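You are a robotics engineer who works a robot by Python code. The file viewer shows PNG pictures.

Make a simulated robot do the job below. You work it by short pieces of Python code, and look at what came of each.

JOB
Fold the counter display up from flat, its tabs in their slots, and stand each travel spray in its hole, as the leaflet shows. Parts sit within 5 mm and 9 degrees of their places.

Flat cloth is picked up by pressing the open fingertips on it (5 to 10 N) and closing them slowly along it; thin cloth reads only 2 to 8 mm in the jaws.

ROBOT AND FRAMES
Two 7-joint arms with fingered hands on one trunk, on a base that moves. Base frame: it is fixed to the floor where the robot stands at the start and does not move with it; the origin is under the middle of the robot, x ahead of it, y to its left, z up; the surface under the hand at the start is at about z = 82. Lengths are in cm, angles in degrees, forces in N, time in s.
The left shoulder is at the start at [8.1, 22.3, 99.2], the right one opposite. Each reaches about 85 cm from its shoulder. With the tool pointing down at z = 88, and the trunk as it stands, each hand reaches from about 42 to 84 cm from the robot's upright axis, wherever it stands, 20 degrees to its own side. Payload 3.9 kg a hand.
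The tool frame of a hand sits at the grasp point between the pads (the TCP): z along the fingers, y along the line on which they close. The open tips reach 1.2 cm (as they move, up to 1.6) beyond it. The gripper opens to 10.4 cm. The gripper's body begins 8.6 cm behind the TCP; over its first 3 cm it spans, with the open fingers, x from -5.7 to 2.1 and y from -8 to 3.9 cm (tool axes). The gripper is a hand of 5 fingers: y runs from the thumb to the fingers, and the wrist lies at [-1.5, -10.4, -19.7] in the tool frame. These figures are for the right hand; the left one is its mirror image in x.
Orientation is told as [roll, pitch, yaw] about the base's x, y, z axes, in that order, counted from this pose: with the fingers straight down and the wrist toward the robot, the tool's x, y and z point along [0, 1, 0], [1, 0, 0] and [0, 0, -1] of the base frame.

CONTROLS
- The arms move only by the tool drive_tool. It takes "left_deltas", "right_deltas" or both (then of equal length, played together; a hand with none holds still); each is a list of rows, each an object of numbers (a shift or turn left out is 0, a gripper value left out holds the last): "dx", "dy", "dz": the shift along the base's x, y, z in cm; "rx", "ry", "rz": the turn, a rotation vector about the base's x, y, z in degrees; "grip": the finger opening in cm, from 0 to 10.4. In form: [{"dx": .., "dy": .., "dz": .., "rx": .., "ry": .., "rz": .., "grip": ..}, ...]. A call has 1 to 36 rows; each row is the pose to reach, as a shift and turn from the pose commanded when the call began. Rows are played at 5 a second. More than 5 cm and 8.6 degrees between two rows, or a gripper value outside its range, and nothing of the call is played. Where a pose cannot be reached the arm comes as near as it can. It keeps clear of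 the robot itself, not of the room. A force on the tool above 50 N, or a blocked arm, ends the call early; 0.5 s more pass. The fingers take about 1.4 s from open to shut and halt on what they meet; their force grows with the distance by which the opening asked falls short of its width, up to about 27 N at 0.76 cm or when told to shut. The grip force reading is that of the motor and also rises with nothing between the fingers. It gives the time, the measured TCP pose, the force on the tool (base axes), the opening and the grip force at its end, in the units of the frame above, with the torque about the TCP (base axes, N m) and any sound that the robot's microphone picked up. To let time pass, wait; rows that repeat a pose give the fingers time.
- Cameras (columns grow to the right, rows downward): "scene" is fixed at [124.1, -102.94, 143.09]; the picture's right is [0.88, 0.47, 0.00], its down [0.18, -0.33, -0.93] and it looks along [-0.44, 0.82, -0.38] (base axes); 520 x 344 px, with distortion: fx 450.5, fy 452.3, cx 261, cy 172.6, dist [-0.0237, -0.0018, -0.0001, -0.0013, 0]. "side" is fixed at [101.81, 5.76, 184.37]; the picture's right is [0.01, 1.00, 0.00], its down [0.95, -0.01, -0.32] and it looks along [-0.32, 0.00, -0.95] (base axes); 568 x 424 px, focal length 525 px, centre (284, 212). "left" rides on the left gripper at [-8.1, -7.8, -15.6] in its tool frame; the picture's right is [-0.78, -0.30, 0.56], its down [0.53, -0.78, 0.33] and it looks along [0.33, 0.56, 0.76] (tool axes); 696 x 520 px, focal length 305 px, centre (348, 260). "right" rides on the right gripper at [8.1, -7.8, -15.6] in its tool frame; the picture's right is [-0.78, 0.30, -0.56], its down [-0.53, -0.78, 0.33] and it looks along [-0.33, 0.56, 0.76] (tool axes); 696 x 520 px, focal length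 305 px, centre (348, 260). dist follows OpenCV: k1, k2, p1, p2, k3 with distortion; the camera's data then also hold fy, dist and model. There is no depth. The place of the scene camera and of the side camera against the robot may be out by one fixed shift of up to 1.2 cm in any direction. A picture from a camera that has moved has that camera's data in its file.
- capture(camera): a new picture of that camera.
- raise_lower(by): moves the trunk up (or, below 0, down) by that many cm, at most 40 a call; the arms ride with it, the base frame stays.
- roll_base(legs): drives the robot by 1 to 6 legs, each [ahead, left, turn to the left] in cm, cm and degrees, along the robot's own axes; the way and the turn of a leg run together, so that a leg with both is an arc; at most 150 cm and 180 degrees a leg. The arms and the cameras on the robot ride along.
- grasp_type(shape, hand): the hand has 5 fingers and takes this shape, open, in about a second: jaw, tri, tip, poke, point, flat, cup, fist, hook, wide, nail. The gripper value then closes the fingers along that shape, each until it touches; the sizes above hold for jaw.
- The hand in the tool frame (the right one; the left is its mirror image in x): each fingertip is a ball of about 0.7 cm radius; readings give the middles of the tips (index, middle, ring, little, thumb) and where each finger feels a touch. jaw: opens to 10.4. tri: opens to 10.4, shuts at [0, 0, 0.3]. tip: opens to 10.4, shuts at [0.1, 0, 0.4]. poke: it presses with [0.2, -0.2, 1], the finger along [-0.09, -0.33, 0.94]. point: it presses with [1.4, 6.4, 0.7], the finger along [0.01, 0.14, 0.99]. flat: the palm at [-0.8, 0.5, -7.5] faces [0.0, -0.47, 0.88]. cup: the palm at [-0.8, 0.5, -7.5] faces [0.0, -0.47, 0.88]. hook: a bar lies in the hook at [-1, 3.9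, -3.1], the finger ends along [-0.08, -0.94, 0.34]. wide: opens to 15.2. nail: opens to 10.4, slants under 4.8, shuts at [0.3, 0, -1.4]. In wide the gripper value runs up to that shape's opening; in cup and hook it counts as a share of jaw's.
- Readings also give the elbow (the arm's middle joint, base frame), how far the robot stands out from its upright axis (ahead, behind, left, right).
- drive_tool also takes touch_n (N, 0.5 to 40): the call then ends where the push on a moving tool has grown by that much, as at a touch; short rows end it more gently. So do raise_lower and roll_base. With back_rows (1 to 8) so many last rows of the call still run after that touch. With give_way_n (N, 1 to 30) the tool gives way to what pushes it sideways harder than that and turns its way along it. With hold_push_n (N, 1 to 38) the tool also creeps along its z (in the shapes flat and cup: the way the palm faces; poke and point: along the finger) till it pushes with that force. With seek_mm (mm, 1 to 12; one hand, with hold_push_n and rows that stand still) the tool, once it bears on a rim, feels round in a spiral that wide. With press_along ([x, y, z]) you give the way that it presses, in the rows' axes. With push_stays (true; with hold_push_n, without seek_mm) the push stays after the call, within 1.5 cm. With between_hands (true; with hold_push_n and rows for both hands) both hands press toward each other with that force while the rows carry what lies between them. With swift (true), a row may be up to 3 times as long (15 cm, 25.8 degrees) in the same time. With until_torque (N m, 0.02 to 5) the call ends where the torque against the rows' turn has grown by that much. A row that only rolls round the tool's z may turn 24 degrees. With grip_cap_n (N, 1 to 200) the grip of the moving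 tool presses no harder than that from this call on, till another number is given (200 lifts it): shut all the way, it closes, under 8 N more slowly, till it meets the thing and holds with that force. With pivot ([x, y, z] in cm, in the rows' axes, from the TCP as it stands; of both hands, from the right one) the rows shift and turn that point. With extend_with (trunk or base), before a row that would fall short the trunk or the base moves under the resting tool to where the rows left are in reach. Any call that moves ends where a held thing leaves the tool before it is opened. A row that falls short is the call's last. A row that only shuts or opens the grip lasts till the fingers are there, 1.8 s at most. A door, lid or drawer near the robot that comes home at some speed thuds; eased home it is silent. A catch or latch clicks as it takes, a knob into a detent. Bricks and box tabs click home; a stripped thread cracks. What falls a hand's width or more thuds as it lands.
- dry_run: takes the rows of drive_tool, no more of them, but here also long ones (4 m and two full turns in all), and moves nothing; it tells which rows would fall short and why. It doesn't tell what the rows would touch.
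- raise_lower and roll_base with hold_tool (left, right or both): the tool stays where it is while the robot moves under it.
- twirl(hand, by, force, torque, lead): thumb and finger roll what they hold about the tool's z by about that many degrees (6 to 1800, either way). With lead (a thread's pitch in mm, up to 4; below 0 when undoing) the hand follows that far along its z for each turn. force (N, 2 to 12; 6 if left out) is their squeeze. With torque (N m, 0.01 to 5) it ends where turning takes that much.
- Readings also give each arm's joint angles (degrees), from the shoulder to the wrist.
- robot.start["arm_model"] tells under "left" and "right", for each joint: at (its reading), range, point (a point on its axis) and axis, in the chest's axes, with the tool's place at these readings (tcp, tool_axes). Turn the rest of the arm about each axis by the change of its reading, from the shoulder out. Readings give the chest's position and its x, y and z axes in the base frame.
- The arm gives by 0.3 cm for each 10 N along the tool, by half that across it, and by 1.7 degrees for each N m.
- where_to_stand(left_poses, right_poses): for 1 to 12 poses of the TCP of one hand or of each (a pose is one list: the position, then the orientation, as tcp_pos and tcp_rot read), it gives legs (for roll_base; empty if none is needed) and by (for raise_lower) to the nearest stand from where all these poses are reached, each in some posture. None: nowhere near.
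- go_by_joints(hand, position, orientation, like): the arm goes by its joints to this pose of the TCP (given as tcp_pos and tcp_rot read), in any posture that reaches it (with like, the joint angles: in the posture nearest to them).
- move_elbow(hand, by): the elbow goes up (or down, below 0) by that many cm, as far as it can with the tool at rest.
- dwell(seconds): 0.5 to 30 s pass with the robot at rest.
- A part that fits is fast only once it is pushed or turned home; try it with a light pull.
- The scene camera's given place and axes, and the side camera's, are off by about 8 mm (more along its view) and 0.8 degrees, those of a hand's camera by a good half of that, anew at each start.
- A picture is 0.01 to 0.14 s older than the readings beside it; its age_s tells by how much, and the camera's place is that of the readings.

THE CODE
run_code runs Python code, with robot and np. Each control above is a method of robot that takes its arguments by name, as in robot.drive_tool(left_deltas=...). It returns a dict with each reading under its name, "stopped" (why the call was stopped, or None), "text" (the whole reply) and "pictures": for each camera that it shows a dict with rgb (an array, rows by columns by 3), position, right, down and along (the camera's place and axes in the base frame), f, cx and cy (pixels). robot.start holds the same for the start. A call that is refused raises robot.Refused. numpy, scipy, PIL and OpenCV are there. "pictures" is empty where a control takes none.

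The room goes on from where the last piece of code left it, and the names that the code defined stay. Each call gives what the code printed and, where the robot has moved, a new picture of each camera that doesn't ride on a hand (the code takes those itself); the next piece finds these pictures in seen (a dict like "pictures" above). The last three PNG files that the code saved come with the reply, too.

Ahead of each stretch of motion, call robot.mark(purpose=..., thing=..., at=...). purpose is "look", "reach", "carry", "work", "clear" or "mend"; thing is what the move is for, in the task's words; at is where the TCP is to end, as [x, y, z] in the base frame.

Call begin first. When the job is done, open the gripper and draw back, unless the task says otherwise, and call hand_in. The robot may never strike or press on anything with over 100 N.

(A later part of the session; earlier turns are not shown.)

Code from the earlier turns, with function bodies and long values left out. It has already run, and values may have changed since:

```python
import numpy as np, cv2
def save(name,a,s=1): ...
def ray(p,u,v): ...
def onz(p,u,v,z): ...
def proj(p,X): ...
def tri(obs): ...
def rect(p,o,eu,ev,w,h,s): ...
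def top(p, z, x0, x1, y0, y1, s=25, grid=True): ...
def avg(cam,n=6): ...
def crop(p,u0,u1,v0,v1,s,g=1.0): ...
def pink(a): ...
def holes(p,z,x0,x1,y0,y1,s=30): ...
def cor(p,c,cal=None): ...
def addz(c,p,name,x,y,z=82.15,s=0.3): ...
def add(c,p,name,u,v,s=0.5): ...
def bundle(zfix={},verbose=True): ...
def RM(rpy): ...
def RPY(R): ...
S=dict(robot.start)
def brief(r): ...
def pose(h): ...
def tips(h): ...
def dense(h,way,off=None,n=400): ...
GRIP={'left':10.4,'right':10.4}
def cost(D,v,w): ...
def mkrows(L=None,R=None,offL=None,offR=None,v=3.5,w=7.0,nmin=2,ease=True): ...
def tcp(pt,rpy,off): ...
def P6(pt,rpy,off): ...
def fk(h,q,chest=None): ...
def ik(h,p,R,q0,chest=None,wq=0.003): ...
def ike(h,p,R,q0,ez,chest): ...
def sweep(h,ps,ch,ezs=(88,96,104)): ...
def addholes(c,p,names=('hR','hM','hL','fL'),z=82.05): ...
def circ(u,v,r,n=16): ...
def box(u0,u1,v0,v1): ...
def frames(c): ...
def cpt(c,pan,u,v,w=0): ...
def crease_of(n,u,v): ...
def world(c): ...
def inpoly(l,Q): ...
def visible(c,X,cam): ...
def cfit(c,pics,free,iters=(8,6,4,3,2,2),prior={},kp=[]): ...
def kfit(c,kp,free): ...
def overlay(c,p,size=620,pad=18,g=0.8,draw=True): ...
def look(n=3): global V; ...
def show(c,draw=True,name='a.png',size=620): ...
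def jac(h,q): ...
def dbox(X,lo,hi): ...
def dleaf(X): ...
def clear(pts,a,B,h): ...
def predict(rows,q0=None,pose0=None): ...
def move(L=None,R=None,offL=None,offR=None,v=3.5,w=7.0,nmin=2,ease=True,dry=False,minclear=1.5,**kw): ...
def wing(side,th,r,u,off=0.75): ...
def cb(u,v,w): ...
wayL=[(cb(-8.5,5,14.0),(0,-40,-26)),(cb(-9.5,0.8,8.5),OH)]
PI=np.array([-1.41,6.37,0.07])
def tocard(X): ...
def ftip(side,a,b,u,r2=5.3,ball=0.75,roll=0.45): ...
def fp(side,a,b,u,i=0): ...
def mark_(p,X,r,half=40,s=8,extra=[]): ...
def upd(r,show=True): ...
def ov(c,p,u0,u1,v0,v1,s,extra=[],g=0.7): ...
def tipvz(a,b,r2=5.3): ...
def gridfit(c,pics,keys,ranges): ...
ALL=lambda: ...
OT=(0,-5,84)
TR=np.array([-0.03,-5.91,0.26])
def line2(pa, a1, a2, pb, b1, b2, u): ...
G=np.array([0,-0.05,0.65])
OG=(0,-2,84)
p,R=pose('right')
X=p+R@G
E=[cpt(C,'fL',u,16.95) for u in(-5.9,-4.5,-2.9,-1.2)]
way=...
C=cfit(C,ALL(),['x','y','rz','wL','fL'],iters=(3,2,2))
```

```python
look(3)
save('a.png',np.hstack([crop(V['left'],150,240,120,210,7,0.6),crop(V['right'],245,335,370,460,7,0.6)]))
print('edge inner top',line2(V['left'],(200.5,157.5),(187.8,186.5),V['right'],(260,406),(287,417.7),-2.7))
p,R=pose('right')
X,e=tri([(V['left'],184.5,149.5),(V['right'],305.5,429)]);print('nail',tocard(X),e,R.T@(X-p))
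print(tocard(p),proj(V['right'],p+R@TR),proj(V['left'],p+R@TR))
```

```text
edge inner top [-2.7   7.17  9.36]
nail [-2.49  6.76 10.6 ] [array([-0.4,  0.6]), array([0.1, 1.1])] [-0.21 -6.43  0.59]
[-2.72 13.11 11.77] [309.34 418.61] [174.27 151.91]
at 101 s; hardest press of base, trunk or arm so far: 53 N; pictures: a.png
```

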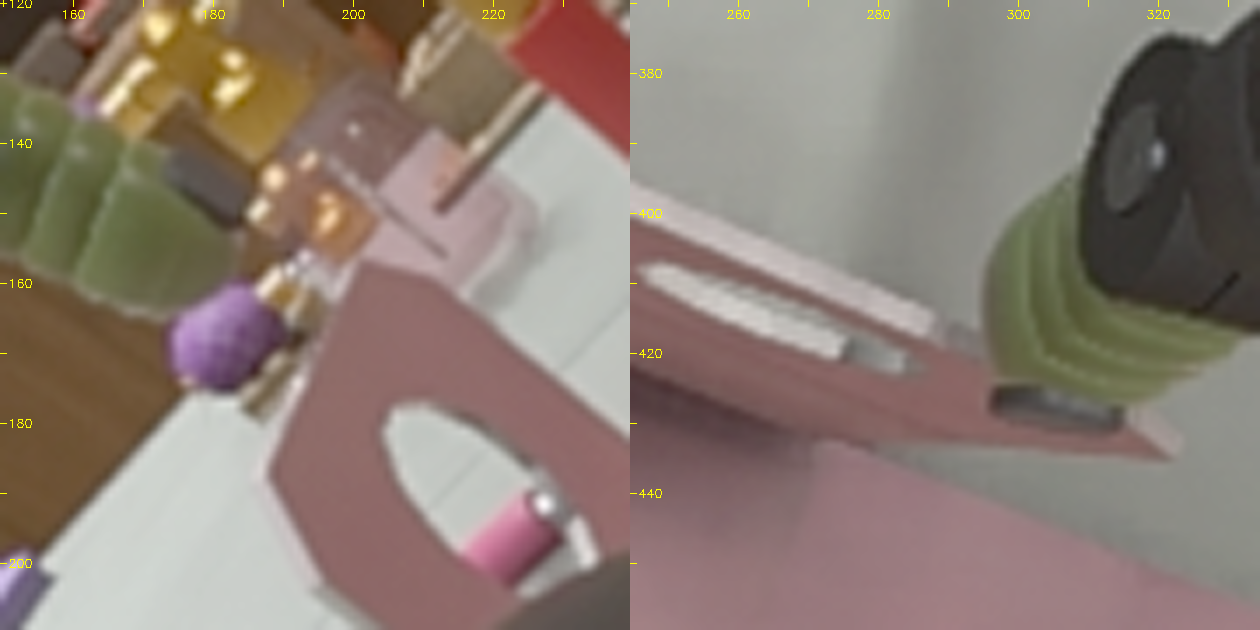

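```python
NT=np.array([-0.21,-6.43,0.59]);OT=(0,-13,81)
robot.mark(purpose='work',thing='left side flap of the display',at=list(tcp(cb(-2.6,3.3,4.9),(0,-30,81),NT)))
move(R=[(cb(-2.6,7.02,9.95),OT)],offR=NT,v=0.6,w=3)
p,R=pose('right');print(tocard(p+R@NT))
e=cb(-2.6,7.0,9.95)-(p+R@NT)
upd(robot.drive_tool(right_deltas=[dict(dx=e[0]*min(1,i/2),dy=e[1]*min(1,i/2),dz=-0.09*i) for i in range(1,11)],touch_n=2.2))
p,R=pose('right');print(tocard(p+R@NT),S['right_touch'])
look(2)
save('a.png',np.hstack([crop(V['left'],160,250,120,210,7,0.6),crop(V['right'],245,335,370,460,7,0.6)]))
C2=cfit(C,ALL(),['wL','fL'],iters=(6,4,3,2));print(tocard(cpt(C2,'fL',-2.6,16.95)))
```

```text
pred right q [ 99.  12. -58.  72.  95. -72. -25.] elb [ 35. -50.  98.] wr [ 52. -29. 111.] clear table 16.9 leaflet 14.5 margin 35.0
t 102.2 stopped: None
  left [42.36, -23.11, 81.19] [0.1, -13.8, -7.2] F [0.7, 0.4, 9.1] w 0.0 gf 0.0 elb [32.22, 6.25, 112.94]
  right [53.7, -14.39, 93.98] [-0.4, -12.6, 80.7] F [-0.1, 1.1, -0.3] w 10.34 gf 0.0 elb [35.26, -50.04, 97.58]
  > left_still pressing with: 8
  > left_touch: [[-1.39, 6.23, 0.41], -, -, -, -]
  > right joints allow a turn about the tool's z of: [160.0, -50.0]
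  > hardest press of base, trunk or arm so far: 53 N
  > stops so far: 1
  q right [99.1, 12.4, -57.6, 72.5, 94.3, -72.1, -24.2]
[-2.67  6.93  9.9 ]
t 104.5 stopped: stopped in row 9 (right hand): the force on the tool changed by as much as was asked; the commanded pose now lies on the row's line, as far along as the tool got
  left [42.37, -23.11, 81.16] [0.2, -13.8, -7.2] F [0.5, -0.5, 8.1] w 9.6 gf 0.1 elb [32.22, 6.25, 112.94]
  right [53.66, -14.28, 93.61] [-0.3, -12.4, 80.7] F [0.5, 0.2, 0.6] w 9.64 gf 0.2 elb [35.21, -49.65, 97.57]
  > left_still pressing with: 8
  > left_touch: [[-1.46, 6.14, 0.38], -, -, -, -]
  > right_touch: [-, -, -, -, [0.32, -6.74, 0.73]]
  > right joints allow a turn about the tool's z of: [160.0, -50.0]
  > hardest press of base, trunk or arm so far: 53 N
  > stops so far: 1
  > stopped in row 9 (right hand): the force on the tool changed by as much as was asked; the commanded pose now lies on the row's line, as far along as the tool got
[-2.72  7.03  9.55] [None, None, None, None, [0.32, -6.74, 0.73]]
{'x': 54.84, 'y': -27.67, 'z': 82.1, 'rx': 0.0, 'ry': 0.0, 'rz': -6.0, 'wL': 92.28, 'fL': -1.12, 'wR': 86.5, 'fR': 75.72, 'back': 0.0, 'top': 0.0, 'front': 0.0} n [315, 274, 119, 258] med 0.25
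[-2.6   7.23  9.45]
at 108 s; hardest press of base, trunk or arm so far: 53 N; pictures: scene, side, a.png
```

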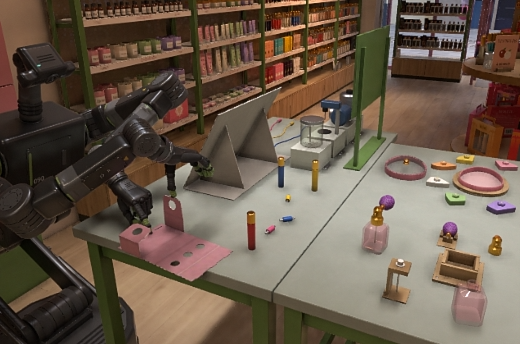

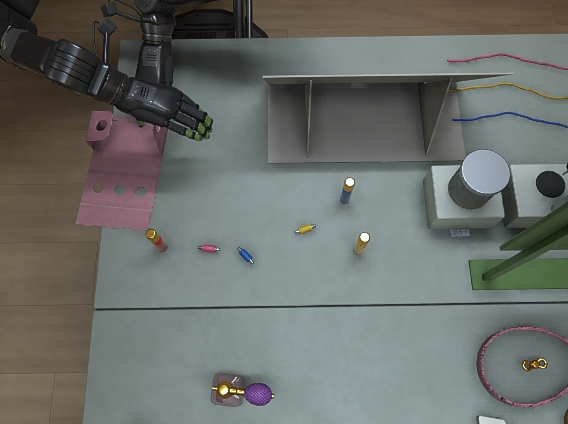

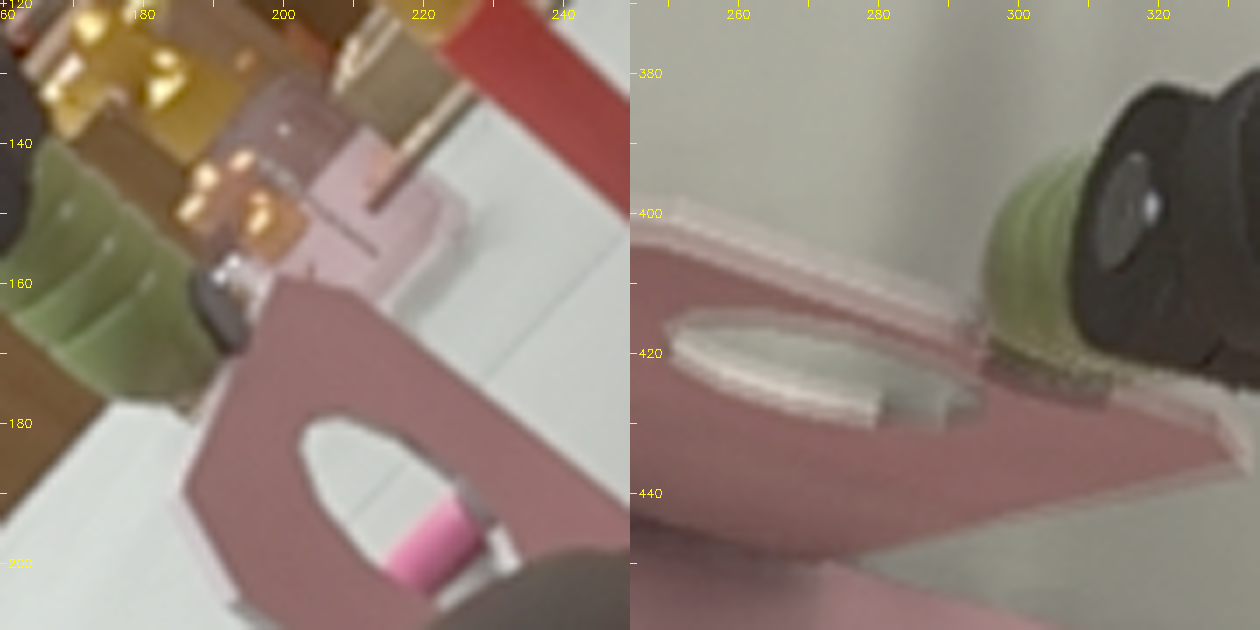

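```python
look(3)
save('a.png',np.hstack([crop(V['left'],150,240,120,210,7,0.6),crop(V['right'],255,345,370,460,7,0.6)]))
C2=cfit(C,ALL(),['wL','fL'],iters=(6,4,3,2));print(tocard(cpt(C2,'fL',-2.6,16.95)))
print(robot.dry_run(right_deltas=[{}])['text'])
save('b.png',np.hstack([crop(V['left'],60,260,60,260,3.2,0.6),crop(V['scene'],140,220,160,240,8,0.7)]))
```

```text
{'x': 54.84, 'y': -27.67, 'z': 82.1, 'rx': 0.0, 'ry': 0.0, 'rz': -6.0, 'wL': 89.92, 'fL': 0.41, 'wR': 86.5, 'fR': 75.72, 'back': 0.0, 'top': 0.0, 'front': 0.0} n [315, 276, 123, 258] med 0.25
[-2.6   7.48  9.45]
every row is in reach
right fingertips at the last pose, as now bent (base frame): [[54.1, -8.7, 94.5], [55.8, -8.7, 94.5], [57.4, -9.1, 94.9], [58.8, -10.0, 96.7], [52.8, -19.5, 92.1]]
at 116 s; hardest press of base, trunk or arm so far: 53 N; pictures: scene, side, a.png, b.png
```

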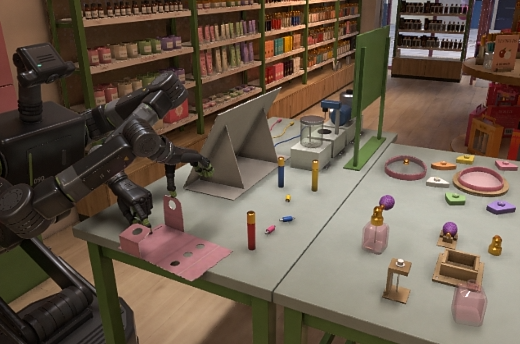

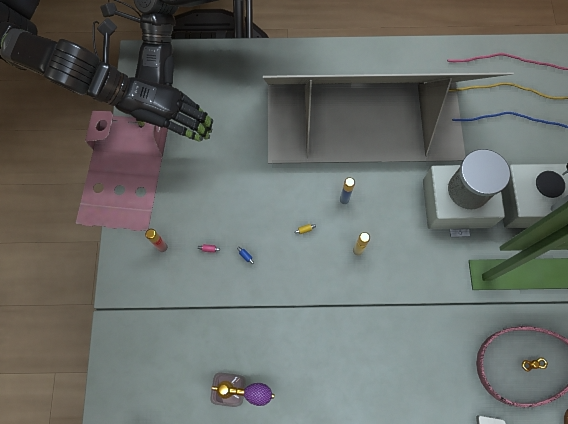

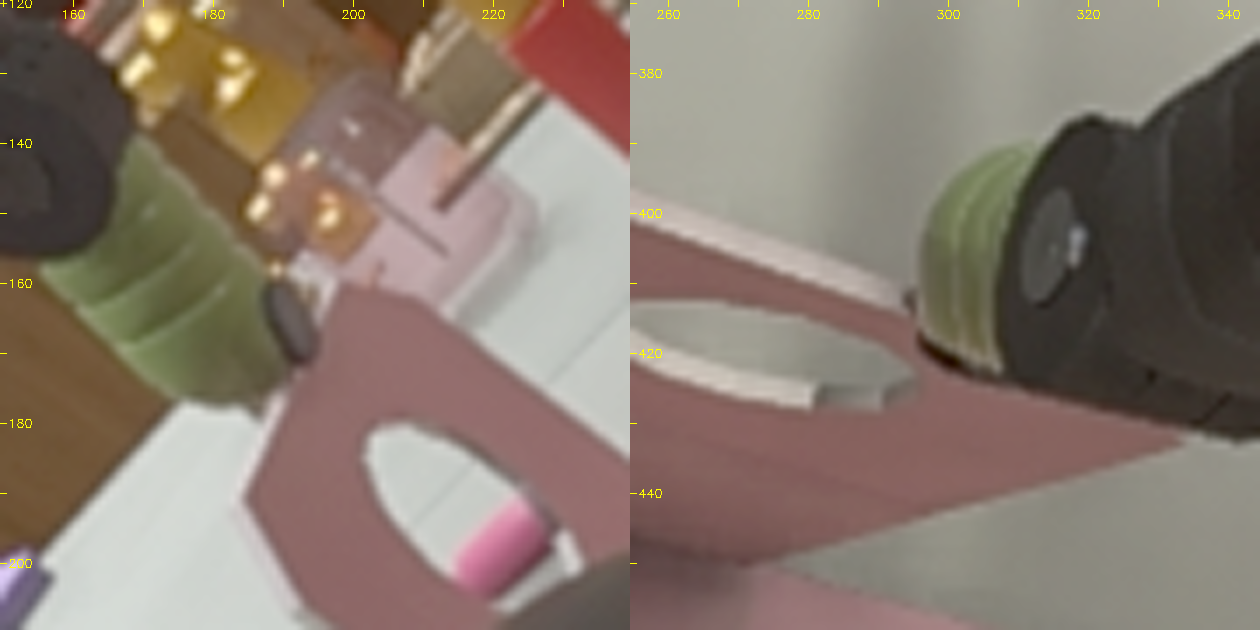

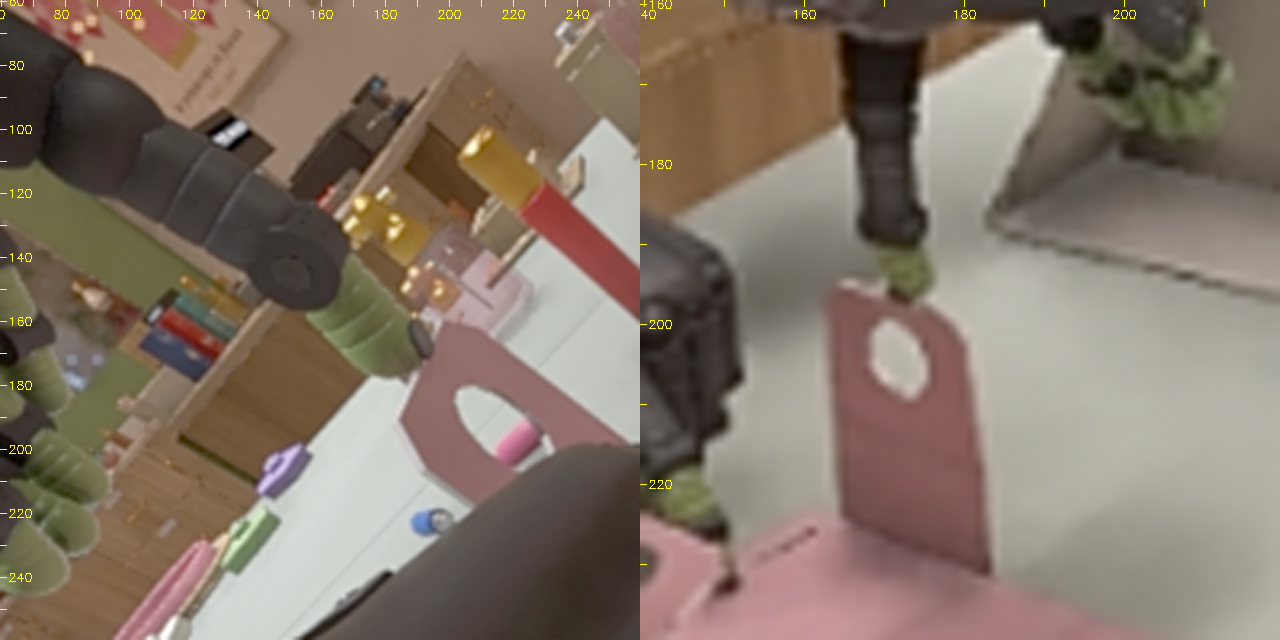

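```python
p,R=pose('right');NT=R.T@(cb(-2.7,7.5,9.47)-p);print(NT)
way=[(cb(-2.7,7.1,9.27),(0,-11,81)),(cb(-2.7,6.2,9.0),(0,-9,81)),(cb(-2.7,5.3,8.4),(0,-8,81))]
move(R=way,offR=NT,v=0.45,w=2,ease=False)
print(S['right_fingertips'])
look(1)
C2=gridfit(C,ALL(),['wL','fL'],[np.arange(70,125,2.5),np.arange(-40,60,4)])
C2=cfit(C2,ALL(),['wL','fL'],iters=(3,2))
save('a.png',np.hstack([crop(V['left'],130,330,60,260,3.2,0.6),overlay(C2,V['scene'],640)]))
```

```text
[-0.2  -5.99  0.77]
  pred right q [ 99.  14. -59.  73.  94. -75. -25.] elb [ 35. -50.  97.] wr [ 53. -29. 110.] clear table 15.6 leaflet 15.8 margin 37.0
t 119.8 stopped: None
  left [42.35, -23.12, 81.19] [0.1, -13.9, -7.1] F [-2.5, 0.3, 7.8] w 0.01 gf 0.1 elb [32.22, 6.25, 112.94]
  right [53.43, -16.32, 91.92] [0.0, -8.2, 81.3] F [-0.4, 0.4, -0.6] w 9.54 gf 0.0 elb [35.14, -50.78, 97.16]
  > left_still pressing with: 8
  > left_touch: [[-1.4, 6.24, 0.51], -, -, -, -]
  > right joints allow a turn about the tool's z of: [160.0, -50.0]
  > hardest press of base, trunk or arm so far: 53 N
  > stops so far: 1
  q right [98.5, 13.7, -58.8, 73.0, 94.0, -75.3, -25.1]
[[0.64, 5.61, 0.36], [-1.14, 5.87, 0.41], [-2.84, 5.95, 0.11], [-4.31, 5.57, -2.01], [0.06, -5.68, 0.27]]
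[(20.38, [105.0, 12.0]), (20.36, [102.5, 16.0]), (20.17, [117.5, -12.0]), (20.03, [115.0, -8.0])]
{'x': 54.84, 'y': -27.67, 'z': 82.1, 'rx': 0.0, 'ry': 0.0, 'rz': -6.0, 'wL': 107.01, 'fL': 7.74, 'wR': 86.5, 'fR': 75.72, 'back': 0.0, 'top': 0.0, 'front': 0.0} n [313, 265, 132, 252] med 0.25
at 122 s; hardest press of base, trunk or arm so far: 53 N; pictures: scene, side, a.png
```

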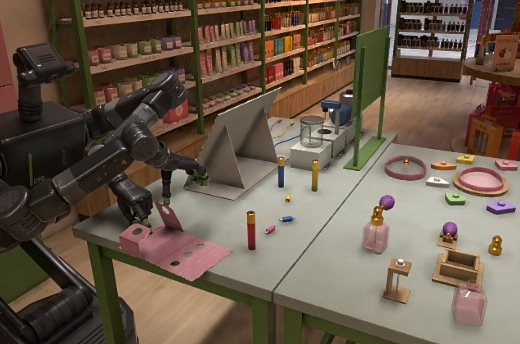

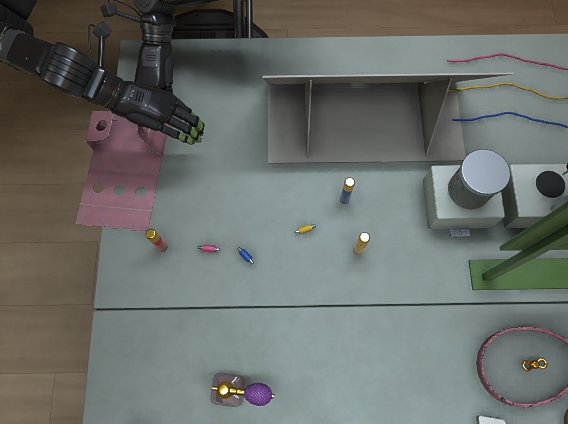

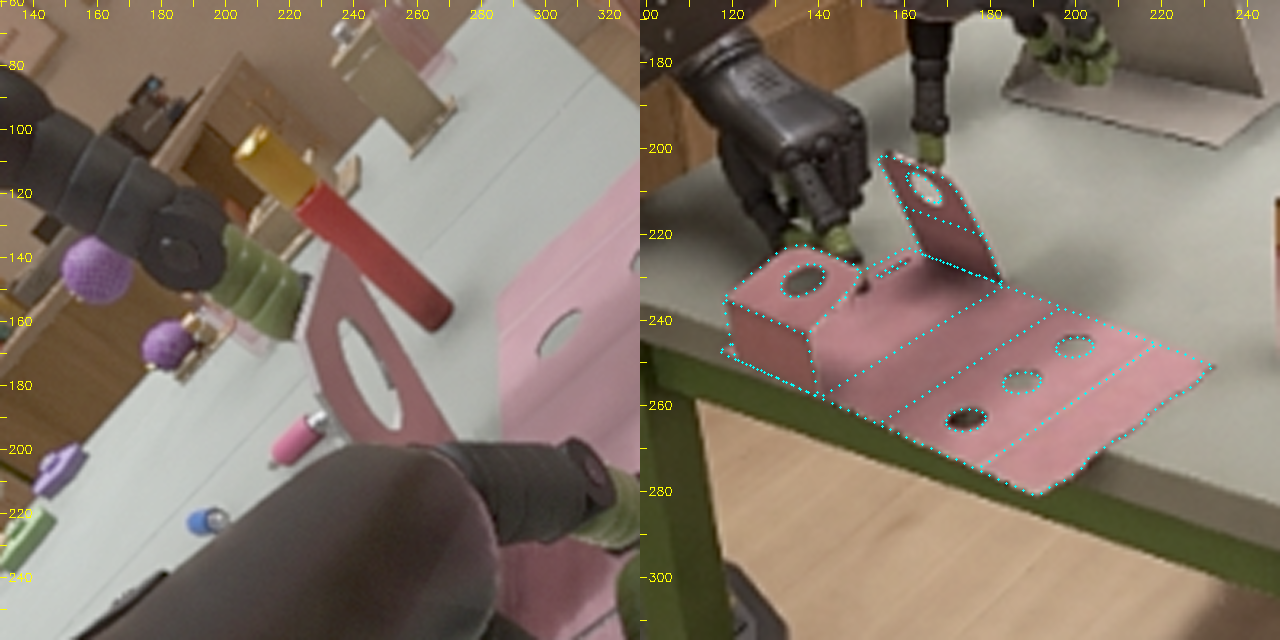

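```python
C.update(wL=93,fL=2)
JT=np.array([-0.2,0,0.4]);OK_=(0,-12,80)
wayR=[(cb(-2.6,7.3,10.0),(0,-8,81)),(cb(-1.5,7.6,12.0),(0,-8,81))]
robot.mark(purpose='mend',thing='left side flap of the display',at=list(tcp(*wayR[-1],NT)))
move(R=wayR,offR=NT,v=1.4)
wayR=[(cb(4.5,5,11.5),(0,-10,80),4.0),(cb(6.3,0.5,7),OK_,0.0),(cb(6.3,-0.8,1.4),OK_,0.0)]
robot.mark(purpose='reach',thing='top panel of the display, to hold it down',at=list(tcp(*wayR[-1],JT)))
move(R=wayR,offR=JT,v=2.2)
upd(robot.drive_tool(right_deltas=[{}]*7,hold_push_n=7,press_along=[0,0,-1],push_stays=True))
print(tocard(tips('right')))
IL=np.array([-0.27,0.18,0.37]);OFL=(0,-27,-80)
wayL=[(cb(-7.0,2.0,4.0),(0,-14,-7)),(cb(-9.5,3.0,9.5),(0,-12,-25)),(cb(-9,3.0,13.5),(0,-12,-50))]
move(L=wayL,offL=PI,dry=True)
```

```text
pred right q [104.   8. -58.  63.  95. -78. -27.] elb [ 35. -47. 100.] wr [ 54. -27. 114.] clear table 15.6 leaflet 14.8 margin 31.0
t 124.0 stopped: None
  left [42.4, -23.1, 81.15] [0.2, -13.7, -7.1] F [0.1, 0.7, 7.5] w 9.61 gf 0.2 elb [32.22, 6.25, 112.94]
  right [54.86, -13.96, 95.85] [0.2, -8.4, 80.7] F [-0.5, 0.4, 0.3] w 9.76 gf 0.1 elb [35.53, -47.07, 100.54]
  > left_still pressing with: 8
  > left_touch: [[-1.38, 6.13, 0.41], -, -, -, -]
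  > right joints allow a turn about the tool's z of: [140.0, -30.0]
  > hardest press of base, trunk or arm so far: 53 N
  > stops so far: 1
  q right [103.8, 7.6, -57.6, 62.8, 94.6, -77.7, -26.7]
Traceback (most recent call last):
  File "code54", line 8, in <module>
    robot.mark(purpose='reach',thing='top panel of the display, to hold it down',at=list(tcp(*wayR[-1],JT)))
                                                                                         ~~~^^^^^^^^^^^^^^
TypeError: tcp() takes 3 positional arguments but 4 were given
at 124 s; hardest press of base, trunk or arm so far: 53 N; pictures: scene, side
```

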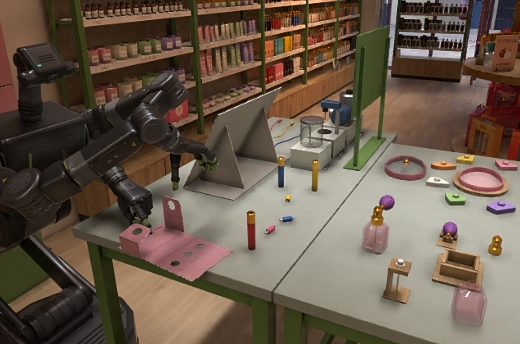

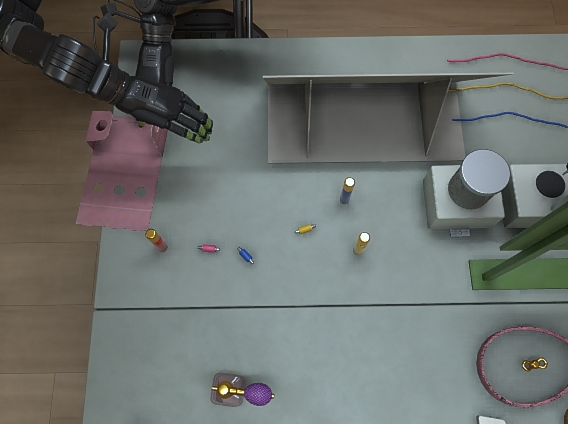

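```python
def tcp(pt,rpy,*a): return np.array(pt,float)-RM(rpy)@np.array(a[-1],float)
GRIP['right']=9.7
wayR=[(cb(3.5,7.5,13),(0,-10,80),0.0),(cb(6.3,0.8,7.5),OK_,0.0),(cb(6.3,-0.8,1.5),OK_,0.0)]
robot.mark(purpose='reach',thing='top panel of the display, to hold it down',at=list(tcp(*wayR[-1],JT)))
move(R=wayR,offR=JT,v=2.0)
upd(robot.drive_tool(right_deltas=[{}]*7,hold_push_n=7,press_along=[0,0,-1],push_stays=True))
print(tocard(tips('right')))
IL=np.array([-0.27,0.18,0.37]);OFL=(0,-27,-80)
wayL=[(cb(-6.9,2.0,3.6),(0,-14,-7)),(cb(-9.0,3.0,9.0),(0,-14,-25)),(cb(-8.5,2.5,14.5),(0,-20,-55))]
move(L=wayL,offL=PI,dry=True)
for o in((0,-27,-80),(0,-27,-70),(0,-27,-90)): predict(mkrows(L=[(cb(-7,2,6),(0,-14,-7)),(cb(-4.8,7.2,10.8),o),(cb(-4.8,4.7,7),o),(cb(-4.8,3.5,3),(0,-4,o[2]))],offL=IL))
```

```text
pred right q [ 90.  23. -53.  59.  99. -76. -51.] elb [ 33. -55.  93.] wr [ 60. -44. 101.] clear table 7.3 leaflet 15.4 margin 39.0
t 128.1 stopped: None
  left [42.4, -23.17, 81.18] [0.2, -13.8, -7.0] F [1.5, 0.1, 8.2] w 9.61 gf 0.0 elb [32.22, 6.25, 112.94]
  right [60.88, -29.4, 83.95] [-0.2, -11.5, 80.2] F [-0.3, 0.8, -0.1] w 0.02 gf 20.1 elb [32.86, -55.68, 92.9]
  > left_still pressing with: 8
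  > left_touch: [[-1.33, 6.09, 0.41], -, -, -, -]
  > right joints allow a turn about the tool's z of: [190.0, -30.0]
  > hardest press of base, trunk or arm so far: 53 N
  > stops so far: 1
  q right [90.0, 22.7, -53.9, 59.3, 99.4, -76.4, -50.9]
t 130.0 stopped: None
  left [42.35, -23.13, 81.15] [0.2, -13.9, -6.9] F [0.2, 0.5, 8.8] w 0.04 gf 0.1 elb [32.41, 6.12, 112.74]
  right [60.79, -29.38, 83.26] [-0.4, -12.0, 80.2] F [-2.2, 0.2, 7.5] w 0.02 gf 26.6 elb [32.83, -55.71, 92.34]
  > left_mean force: [0.3, 0.38, 7.52]
  > left_still pressing with: 8
  > left_touch: [[-1.45, 6.23, 0.39], -, -, -, -]
  > right_mean force: [-0.54, 0.1, 3.91]
  > right_still pressing with: 7
  > right joints allow a turn about the tool's z of: [190.0, -30.0]
  > hardest press of base, trunk or arm so far: 53 N
  > stops so far: 1
[[ 5.52 -1.11  0.96]
 [ 7.39 -0.92  1.  ]
 [ 8.83 -0.88  1.18]
 [10.33 -0.94  2.48]
 [ 6.29 -0.76  1.36]]
  pred left q [ 143.   46. -116.  120.   93.  -26.   25.] elb [ 22.  23. 114.] wr [ 36.  -4. 110.] clear table 5.2 leaflet 11.4 margin 24.0
{'left_deltas': 11} every row is in reach
left fingertips at the last pose, as now bent (base frame): [[46.5, -24.1, 96.1], [43.6, -15.8, 99.3], [44.6, -14.6, 99.6], [45.5, -13.8, 100.1], [43.9, -21.2, 97.6]]
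  pred left q [ 119.   26. -103.   86.  124.  -48.  -31.] elb [ 32.  13. 107.] wr [ 50. -12. 105.] clear table 5.0 leaflet -0.5 margin 40.0
  pred left q [ 125.   27. -110.   92.  119.  -40.  -16.] elb [ 31.  13. 109.] wr [ 48. -12. 105.] clear table 5.0 leaflet 2.0 margin 37.0
  pred left q [115.  24. -97.  80. 127. -57. -44.] elb [ 33.  12. 105.] wr [ 52. -12. 105.] clear table 5.0 leaflet -2.5 margin 37.0
at 130 s; hardest press of base, trunk or arm so far: 53 N; pictures: scene, side
```

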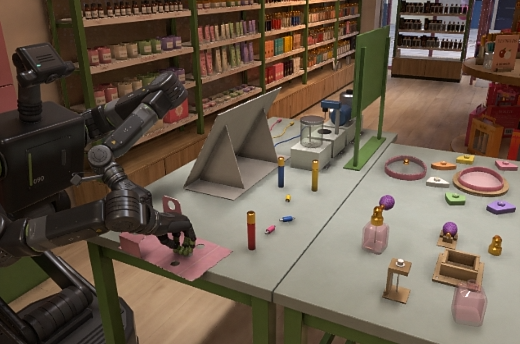

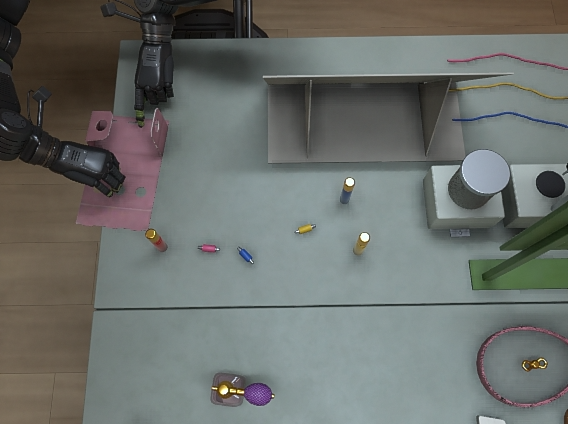

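```python
OFL=(0,-17,-80)
def tp(pt,o,off): return (tcp(pt,o,off),o)
wayL=[tp(cb(-6.8,2.0,3.4),(0,-14,-7),PI),tp(cb(-8.5,2.0,10.0),(0,-12,-22),PI),tp(cb(-7.5,1.2,14.0),(0,-14,-52),PI),tp(cb(-4.8,7.1,11.9),OFL,IL)]
move(L=wayL,dry=True)
robot.mark(purpose='reach',thing='left side flap of the display',at=list(wayL[-1][0]))
move(L=wayL,v=3)
upd(robot.grasp_type(shape='poke',hand='left'),False)
upd(robot.dwell(seconds=0.5),False)
look(3)
C=cfit(C,ALL(),['x','y','rz','wL','fL'],iters=(6,4,3,2,2))
print(S['left_fingertips'],tocard(tips('left')[0]),tocard(cpt(C,'fL',-4.8,16.95)))
show(C)
```

```text
pred left q [117.  37. -90.  88. 130. -52. -37.] elb [ 30.  18. 106.] wr [ 50.  -4. 110.] clear table 5.2 leaflet 2.1 margin 34.0
{'left_deltas': 14} every row is in reach
left fingertips at the last pose, as now bent (base frame): [[50.5, -25.9, 95.5], [51.5, -17.3, 99.3], [52.9, -16.6, 99.6], [54.0, -16.3, 100.1], [49.5, -22.2, 97.3]]
  pred left q [118.  37. -90.  88. 130. -52. -38.] elb [ 30.  18. 106.] wr [ 50.  -4. 110.] clear table 5.1 leaflet 2.1 margin 34.0
t 133.2 stopped: None
  left [50.97, -19.64, 93.89] [0.0, -15.7, -80.1] F [0.0, -0.2, -0.3] w 0.04 gf 0.1 elb [29.42, 17.84, 105.35]
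  right [60.87, -29.22, 83.25] [-0.4, -12.1, 80.1] F [0.2, -0.1, 7.1] w 0.02 gf 26.7 elb [32.53, -55.38, 92.75]
  > right_still pressing with: 7
  > right_touch: [-, [-0.96, 0.26, 0.51], -, -, -]
  > left joints allow a turn about the tool's z of: [90.0, -220.0]
  > hardest press of base, trunk or arm so far: 53 N
  > stops so far: 1
  q left [115.4, 36.7, -88.5, 88.2, 126.7, -52.8, -35.5]
{'x': 54.89, 'y': -27.61, 'z': 82.1, 'rx': 0.0, 'ry': 0.0, 'rz': -5.98, 'wL': 85.73, 'fL': 9.18, 'wR': 86.5, 'fR': 75.72, 'back': 0.0, 'top': 0.0, 'front': 0.0} n [290, 272, 247, 203] med 0.31
[[-0.31, 0.02, 0.29], [0.94, -0.44, -4.59], [2.58, -0.65, -5.48], [3.72, -0.81, -6.06], [-0.62, -0.19, -4.13]] [-5.03  7.37 11.52] [-4.8   7.35  9.42]
at 135 s; hardest press of base, trunk or arm so far: 53 N; pictures: scene, side, a.png
```

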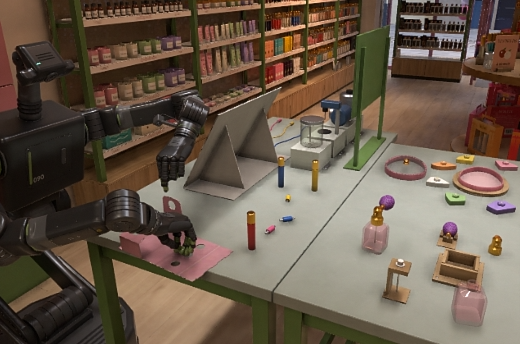

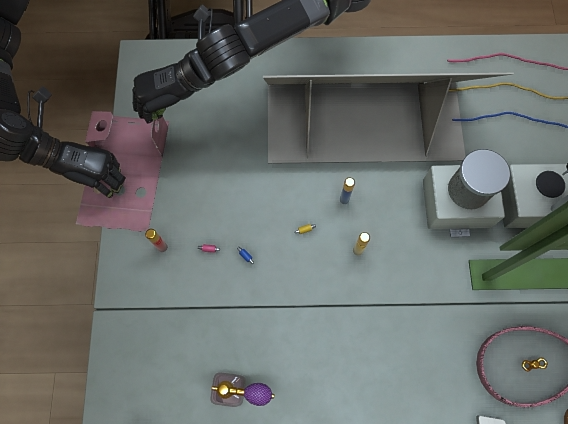

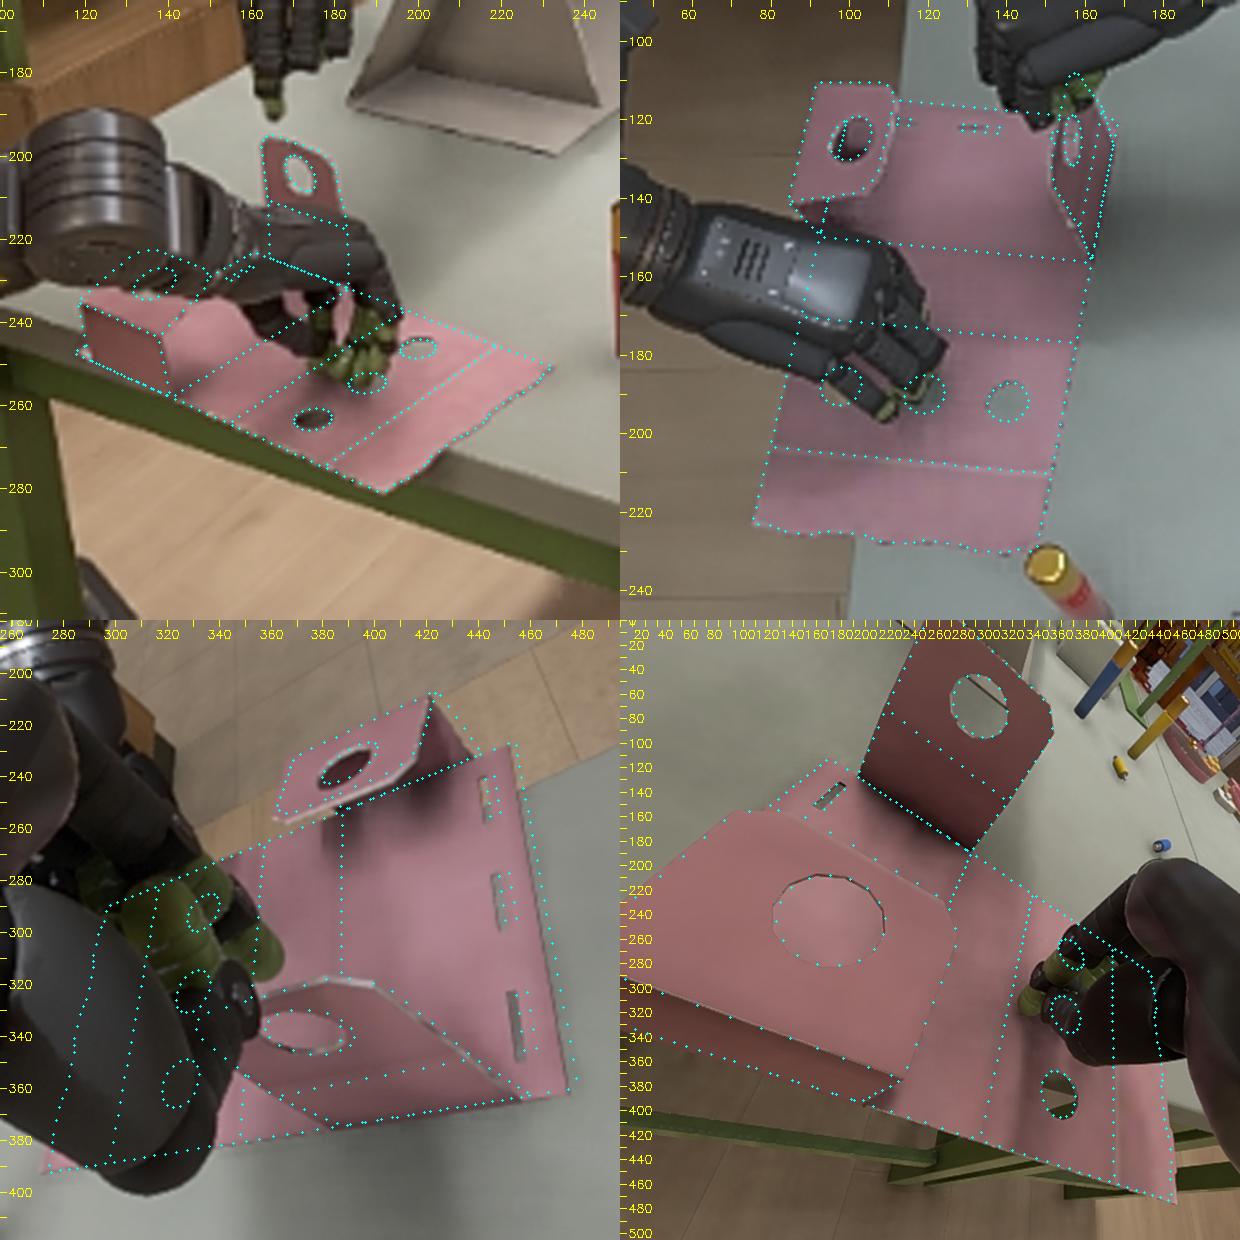

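```python
p,R=pose('left');X=p+R@IL
save('a.png',np.hstack([mark_(V['left'],X,0.68,half=45,s=7,extra=[cpt(C,'fL',u,16.95) for u in(-5.9,-4.8,-3.5,-1.2)]),ov(C,V['side'],135,180,95,140,14,[X])]))
print(proj(V['left'],X),tocard(X))
for k in('side','right','left'): C2=cfit(C,[V[k],V['scene']],['wL','fL'],iters=(3,2));print(k,tocard(cpt(C2,'fL',-4.8,16.95)))
C2=cfit(C,[V['left']],['x','y','rz','wL','fL'],iters=(6,4,3,2),prior=dict(wL=3,fL=3));print(tocard(cpt(C2,'fL',-4.8,16.95)))
```

```text
[355.45 305.01] [-4.94  7.21 11.48]
{'x': 54.89, 'y': -27.61, 'z': 82.1, 'rx': 0.0, 'ry': 0.0, 'rz': -5.98, 'wL': 86.91, 'fL': 7.55, 'wR': 86.5, 'fR': 75.72, 'back': 0.0, 'top': 0.0, 'front': 0.0} n [275, 290] med 0.25
side [-4.8   7.31  9.43]
{'x': 54.89, 'y': -27.61, 'z': 82.1, 'rx': 0.0, 'ry': 0.0, 'rz': -5.98, 'wL': 90.88, 'fL': 1.56, 'wR': 86.5, 'fR': 75.72, 'back': 0.0, 'top': 0.0, 'front': 0.0} n [252, 289] med 0.45
right [-4.8   7.21  9.44]
{'x': 54.89, 'y': -27.61, 'z': 82.1, 'rx': 0.0, 'ry': 0.0, 'rz': -5.98, 'wL': 85.39, 'fL': 8.95, 'wR': 86.5, 'fR': 75.72, 'back': 0.0, 'top': 0.0, 'front': 0.0} n [200, 291] med 0.5
left [-4.8   7.43  9.42]
{'x': 55.21, 'y': -27.54, 'z': 82.1, 'rx': 0.0, 'ry': 0.0, 'rz': -6.45, 'wL': 89.05, 'fL': 4.17, 'wR': 86.5, 'fR': 75.72, 'back': 0.0, 'top': 0.0, 'front': 0.0} n [249] med 0.48
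[-4.44  7.41  9.44]
at 135 s; hardest press of base, trunk or arm so far: 53 N; pictures: a.png
```

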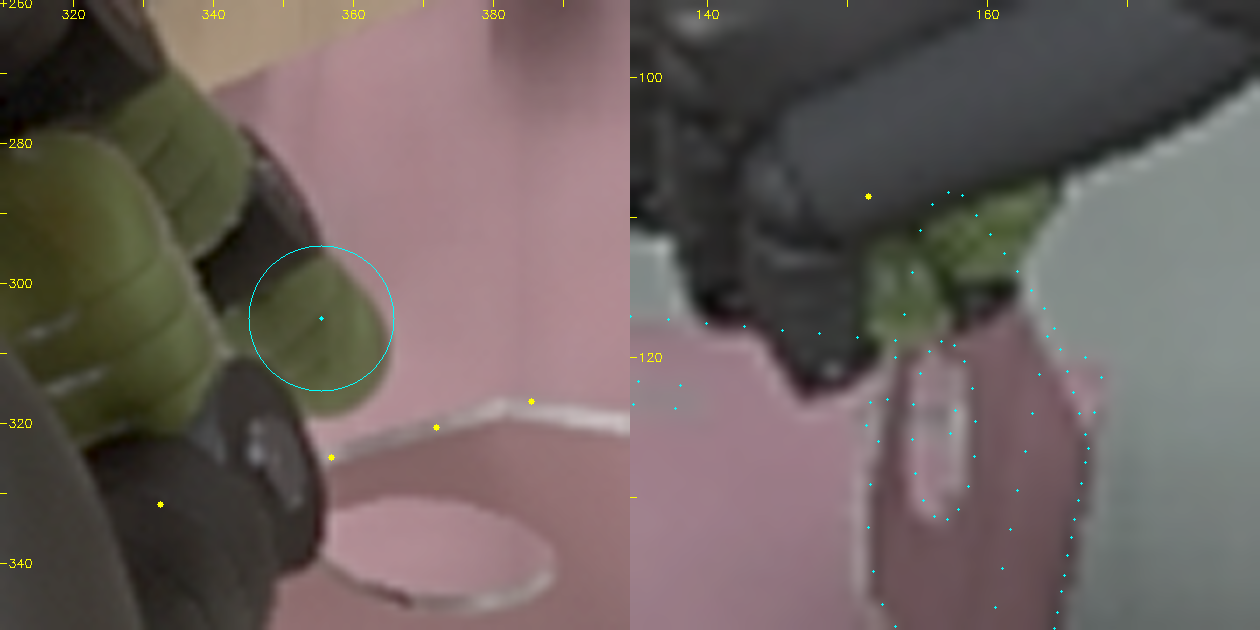

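```python
BL=np.array([-0.3,0.0,0.36]);OFL=(0,-17,-80)
robot.mark(purpose='work',thing='left side flap of the display',at=list(tcp(cb(-4.7,4,3),(0,-4,-80),BL)))
move(L=[(cb(-4.7,7.55,10.5),OFL)],offL=BL,v=0.4)
p,R=pose('left');print(tocard(p+R@BL))
e=cb(-4.7,7.56,10.5)-(p+R@BL)
upd(robot.drive_tool(left_deltas=[dict(dx=e[0]*min(1,i/2),dy=e[1]*min(1,i/2),dz=-0.09*i) for i in range(1,11)],touch_n=2.2))
p,R=pose('left');print(tocard(p+R@BL),S['left_touch'])
look(2)
C2=cfit(C,ALL(),['wL','fL'],iters=(6,4,3,2));print(tocard(cpt(C2,'fL',-4.8,16.95)))
X=p+R@BL
save('a.png',np.hstack([mark_(V['left'],X,0.68,half=45,s=7,extra=[cpt(C,'fL',u,16.95) for u in(-5.9,-4.8,-3.5,-1.2)]),ov(C2,V['scene'],145,190,175,220,14,[X])]))
```

```text
pred left q [114.  37. -88.  88. 127. -51. -37.] elb [ 30.  19. 104.] wr [ 50.  -4. 109.] clear table 15.6 leaflet 1.3 margin 37.0
Traceback (most recent call last):
  File "code58", line 4, in <module>
    move(L=[(cb(-4.7,7.55,10.5),OFL)],offL=BL,v=0.4)
    ~~~~^^^^^^^^^^^^^^^^^^^^^^^^^^^^^^^^^^^^^^^^^^^^
  File "code25", line 32, in move
    if min(c.min() for c in cl.values())<minclear: raise RuntimeError('too near')
                                                   ^^^^^^^^^^^^^^^^^^^^^^^^^^^^^^
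RuntimeError: too near
at 135 s; hardest press of base, trunk or arm so far: 53 N; pictures: none, as the robot has not moved
```

```python
OFL=(0,-17,-77)
move(L=[(cb(-4.7,7.55,10.5),OFL)],offL=BL,v=0.4)
p,R=pose('left');print(tocard(p+R@BL))
e=cb(-4.7,7.56,10.5)-(p+R@BL)
upd(robot.drive_tool(left_deltas=[dict(dx=e[0]*min(1,i/2),dy=e[1]*min(1,i/2),dz=-0.09*i) for i in range(1,11)],touch_n=2.2))
p,R=pose('left');print(tocard(p+R@BL),S['left_touch'])
look(2)
C2=cfit(C,ALL(),['wL','fL'],iters=(6,4,3,2));print(tocard(cpt(C2,'fL',-4.8,16.95)))
X=p+R@BL
save('a.png',np.hstack([mark_(V['left'],X,0.68,half=45,s=7,extra=[cpt(C,'fL',u,16.95) for u in(-5.9,-4.8,-3.5,-1.2)]),ov(C2,V['scene'],145,190,175,220,14,[X])]))
```

```text
pred left q [115.  38. -90.  91. 125. -48. -33.] elb [ 29.  19. 105.] wr [ 49.  -4. 109.] clear table 15.9 leaflet 2.0 margin 39.0
t 136.9 stopped: None
  left [51.34, -19.35, 92.91] [0.5, -17.0, -77.2] F [-0.5, 0.0, -0.1] w 0.04 gf 0.0 elb [29.22, 19.34, 104.78]
  right [60.86, -29.23, 83.25] [-0.5, -12.1, 80.1] F [0.6, 0.1, 6.3] w 0.02 gf 26.5 elb [32.53, -55.38, 92.75]
  > right_still pressing with: 7
  > right_touch: [-, [-0.83, 0.21, 0.58], -, -, -]
  > left joints allow a turn about the tool's z of: [130.0, -220.0]
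  > hardest press of base, trunk or arm so far: 53 N
  > stops so far: 1
  q left [114.5, 38.5, -89.2, 90.7, 124.5, -48.7, -33.1]
[-4.64  7.65 10.46]
t 139.2 stopped: stopped in row 9 (left hand): the force on the tool changed by as much as was asked; the commanded pose now lies on the row's line, as far along as the tool got
  left [51.13, -19.49, 92.49] [0.3, -17.1, -77.3] F [-0.7, -0.6, 0.1] w 0.04 gf 0.0 elb [29.04, 18.81, 105.07]
  right [60.86, -29.22, 83.25] [-0.4, -12.1, 80.1] F [0.4, 0.4, 6.0] w 0.02 gf 26.6 elb [32.53, -55.38, 92.75]
  > left_touch: [[-0.23, 0.38, 1.08], -, -, -, -]
  > right_still pressing with: 7
  > right_touch: [-, [-0.83, 0.2, 0.46], -, -, -]
  > left joints allow a turn about the tool's z of: [130.0, -220.0]
  > hardest press of base, trunk or arm so far: 53 N
  > stops so far: 1
  > stopped in row 9 (left hand): the force on the tool changed by as much as was asked; the commanded pose now lies on the row's line, as far along as the tool got
[-4.84  7.49 10.04] [[-0.23, 0.38, 1.08], None, None, None, None]
{'x': 54.89, 'y': -27.61, 'z': 82.1, 'rx': 0.0, 'ry': 0.0, 'rz': -5.98, 'wL': 88.32, 'fL': 4.39, 'wR': 86.5, 'fR': 75.72, 'back': 0.0, 'top': 0.0, 'front': 0.0} n [283, 264, 245, 231] med 0.49
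[-4.8   7.37  9.44]
at 139 s; hardest press of base, trunk or arm so far: 53 N; pictures: scene, side, a.png
```

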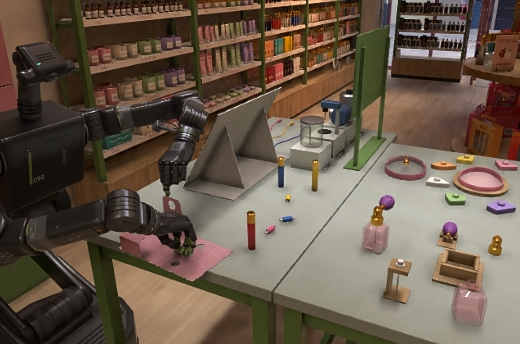

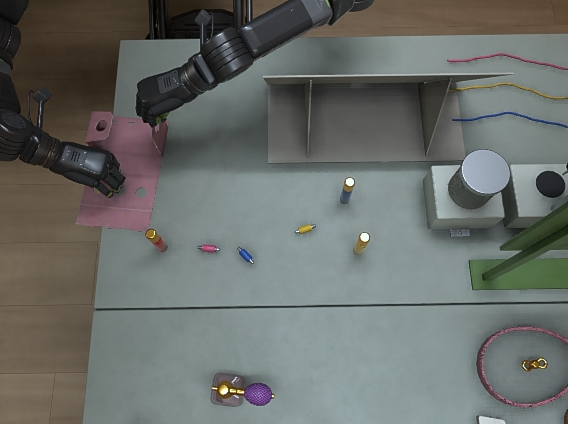

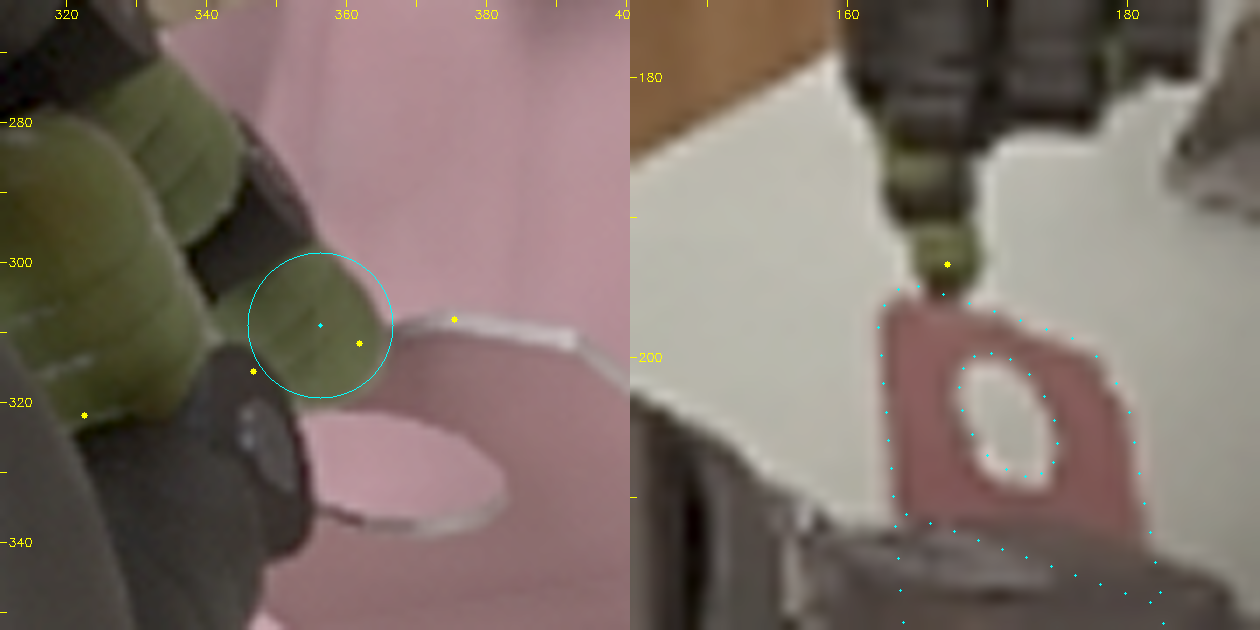

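```python
way=[(cb(-4.8,7.32,10.06),OFL),(cb(-4.8,7.0,9.85),(0,-18,-77)),(cb(-4.8,5.9,9.6),(0,-21,-79)),(cb(-4.8,5.1,9.0),(0,-22,-81))]
move(L=way,offL=BL,v=0.35,w=2,ease=False,minclear=1.0)
look(1)
C2=gridfit(C,ALL(),['wL','fL'],[np.arange(70,125,2.5),np.arange(-40,60,4)])
C2=cfit(C2,ALL(),['wL','fL'],iters=(3,2))
show(C2,size=520)
```

```text
pred left q [110.  37. -87.  90. 128. -45. -40.] elb [ 30.  18. 103.] wr [ 49.  -5. 106.] clear table 14.1 leaflet 1.2 margin 36.0
t 141.6 stopped: None
  left [50.88, -22.14, 91.65] [-0.2, -22.2, -80.9] F [-2.0, -2.3, 3.5] w 0.04 gf 0.0 elb [30.27, 18.11, 102.47]
  right [60.85, -29.24, 83.26] [-0.5, -12.1, 80.1] F [0.5, 0.4, 6.9] w 0.02 gf 26.9 elb [32.53, -55.38, 92.75]
  > left_touch: [[0.07, 0.82, 1.06], -, -, -, -]
  > right_still pressing with: 7
  > right_touch: [-, [-0.93, 0.18, 0.45], -, -, -]
  > left joints allow a turn about the tool's z of: [130.0, -30.0]
  > hardest press of base, trunk or arm so far: 53 N
  > stops so far: 1
  q left [109.3, 36.6, -86.6, 90.1, 127.8, -45.5, -39.5]
[(18.98, [110.0, 4.0]), (18.59, [107.5, 8.0]), (18.42, [112.5, 0.0]), (18.39, [105.0, 12.0])]
{'x': 54.89, 'y': -27.61, 'z': 82.1, 'rx': 0.0, 'ry': 0.0, 'rz': -5.98, 'wL': 109.11, 'fL': 6.5, 'wR': 86.5, 'fR': 75.72, 'back': 0.0, 'top': 0.0, 'front': 0.0} n [284, 252, 244, 179] med 0.26
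at 142 s; hardest press of base, trunk or arm so far: 53 N; pictures: scene, side, a.png
```

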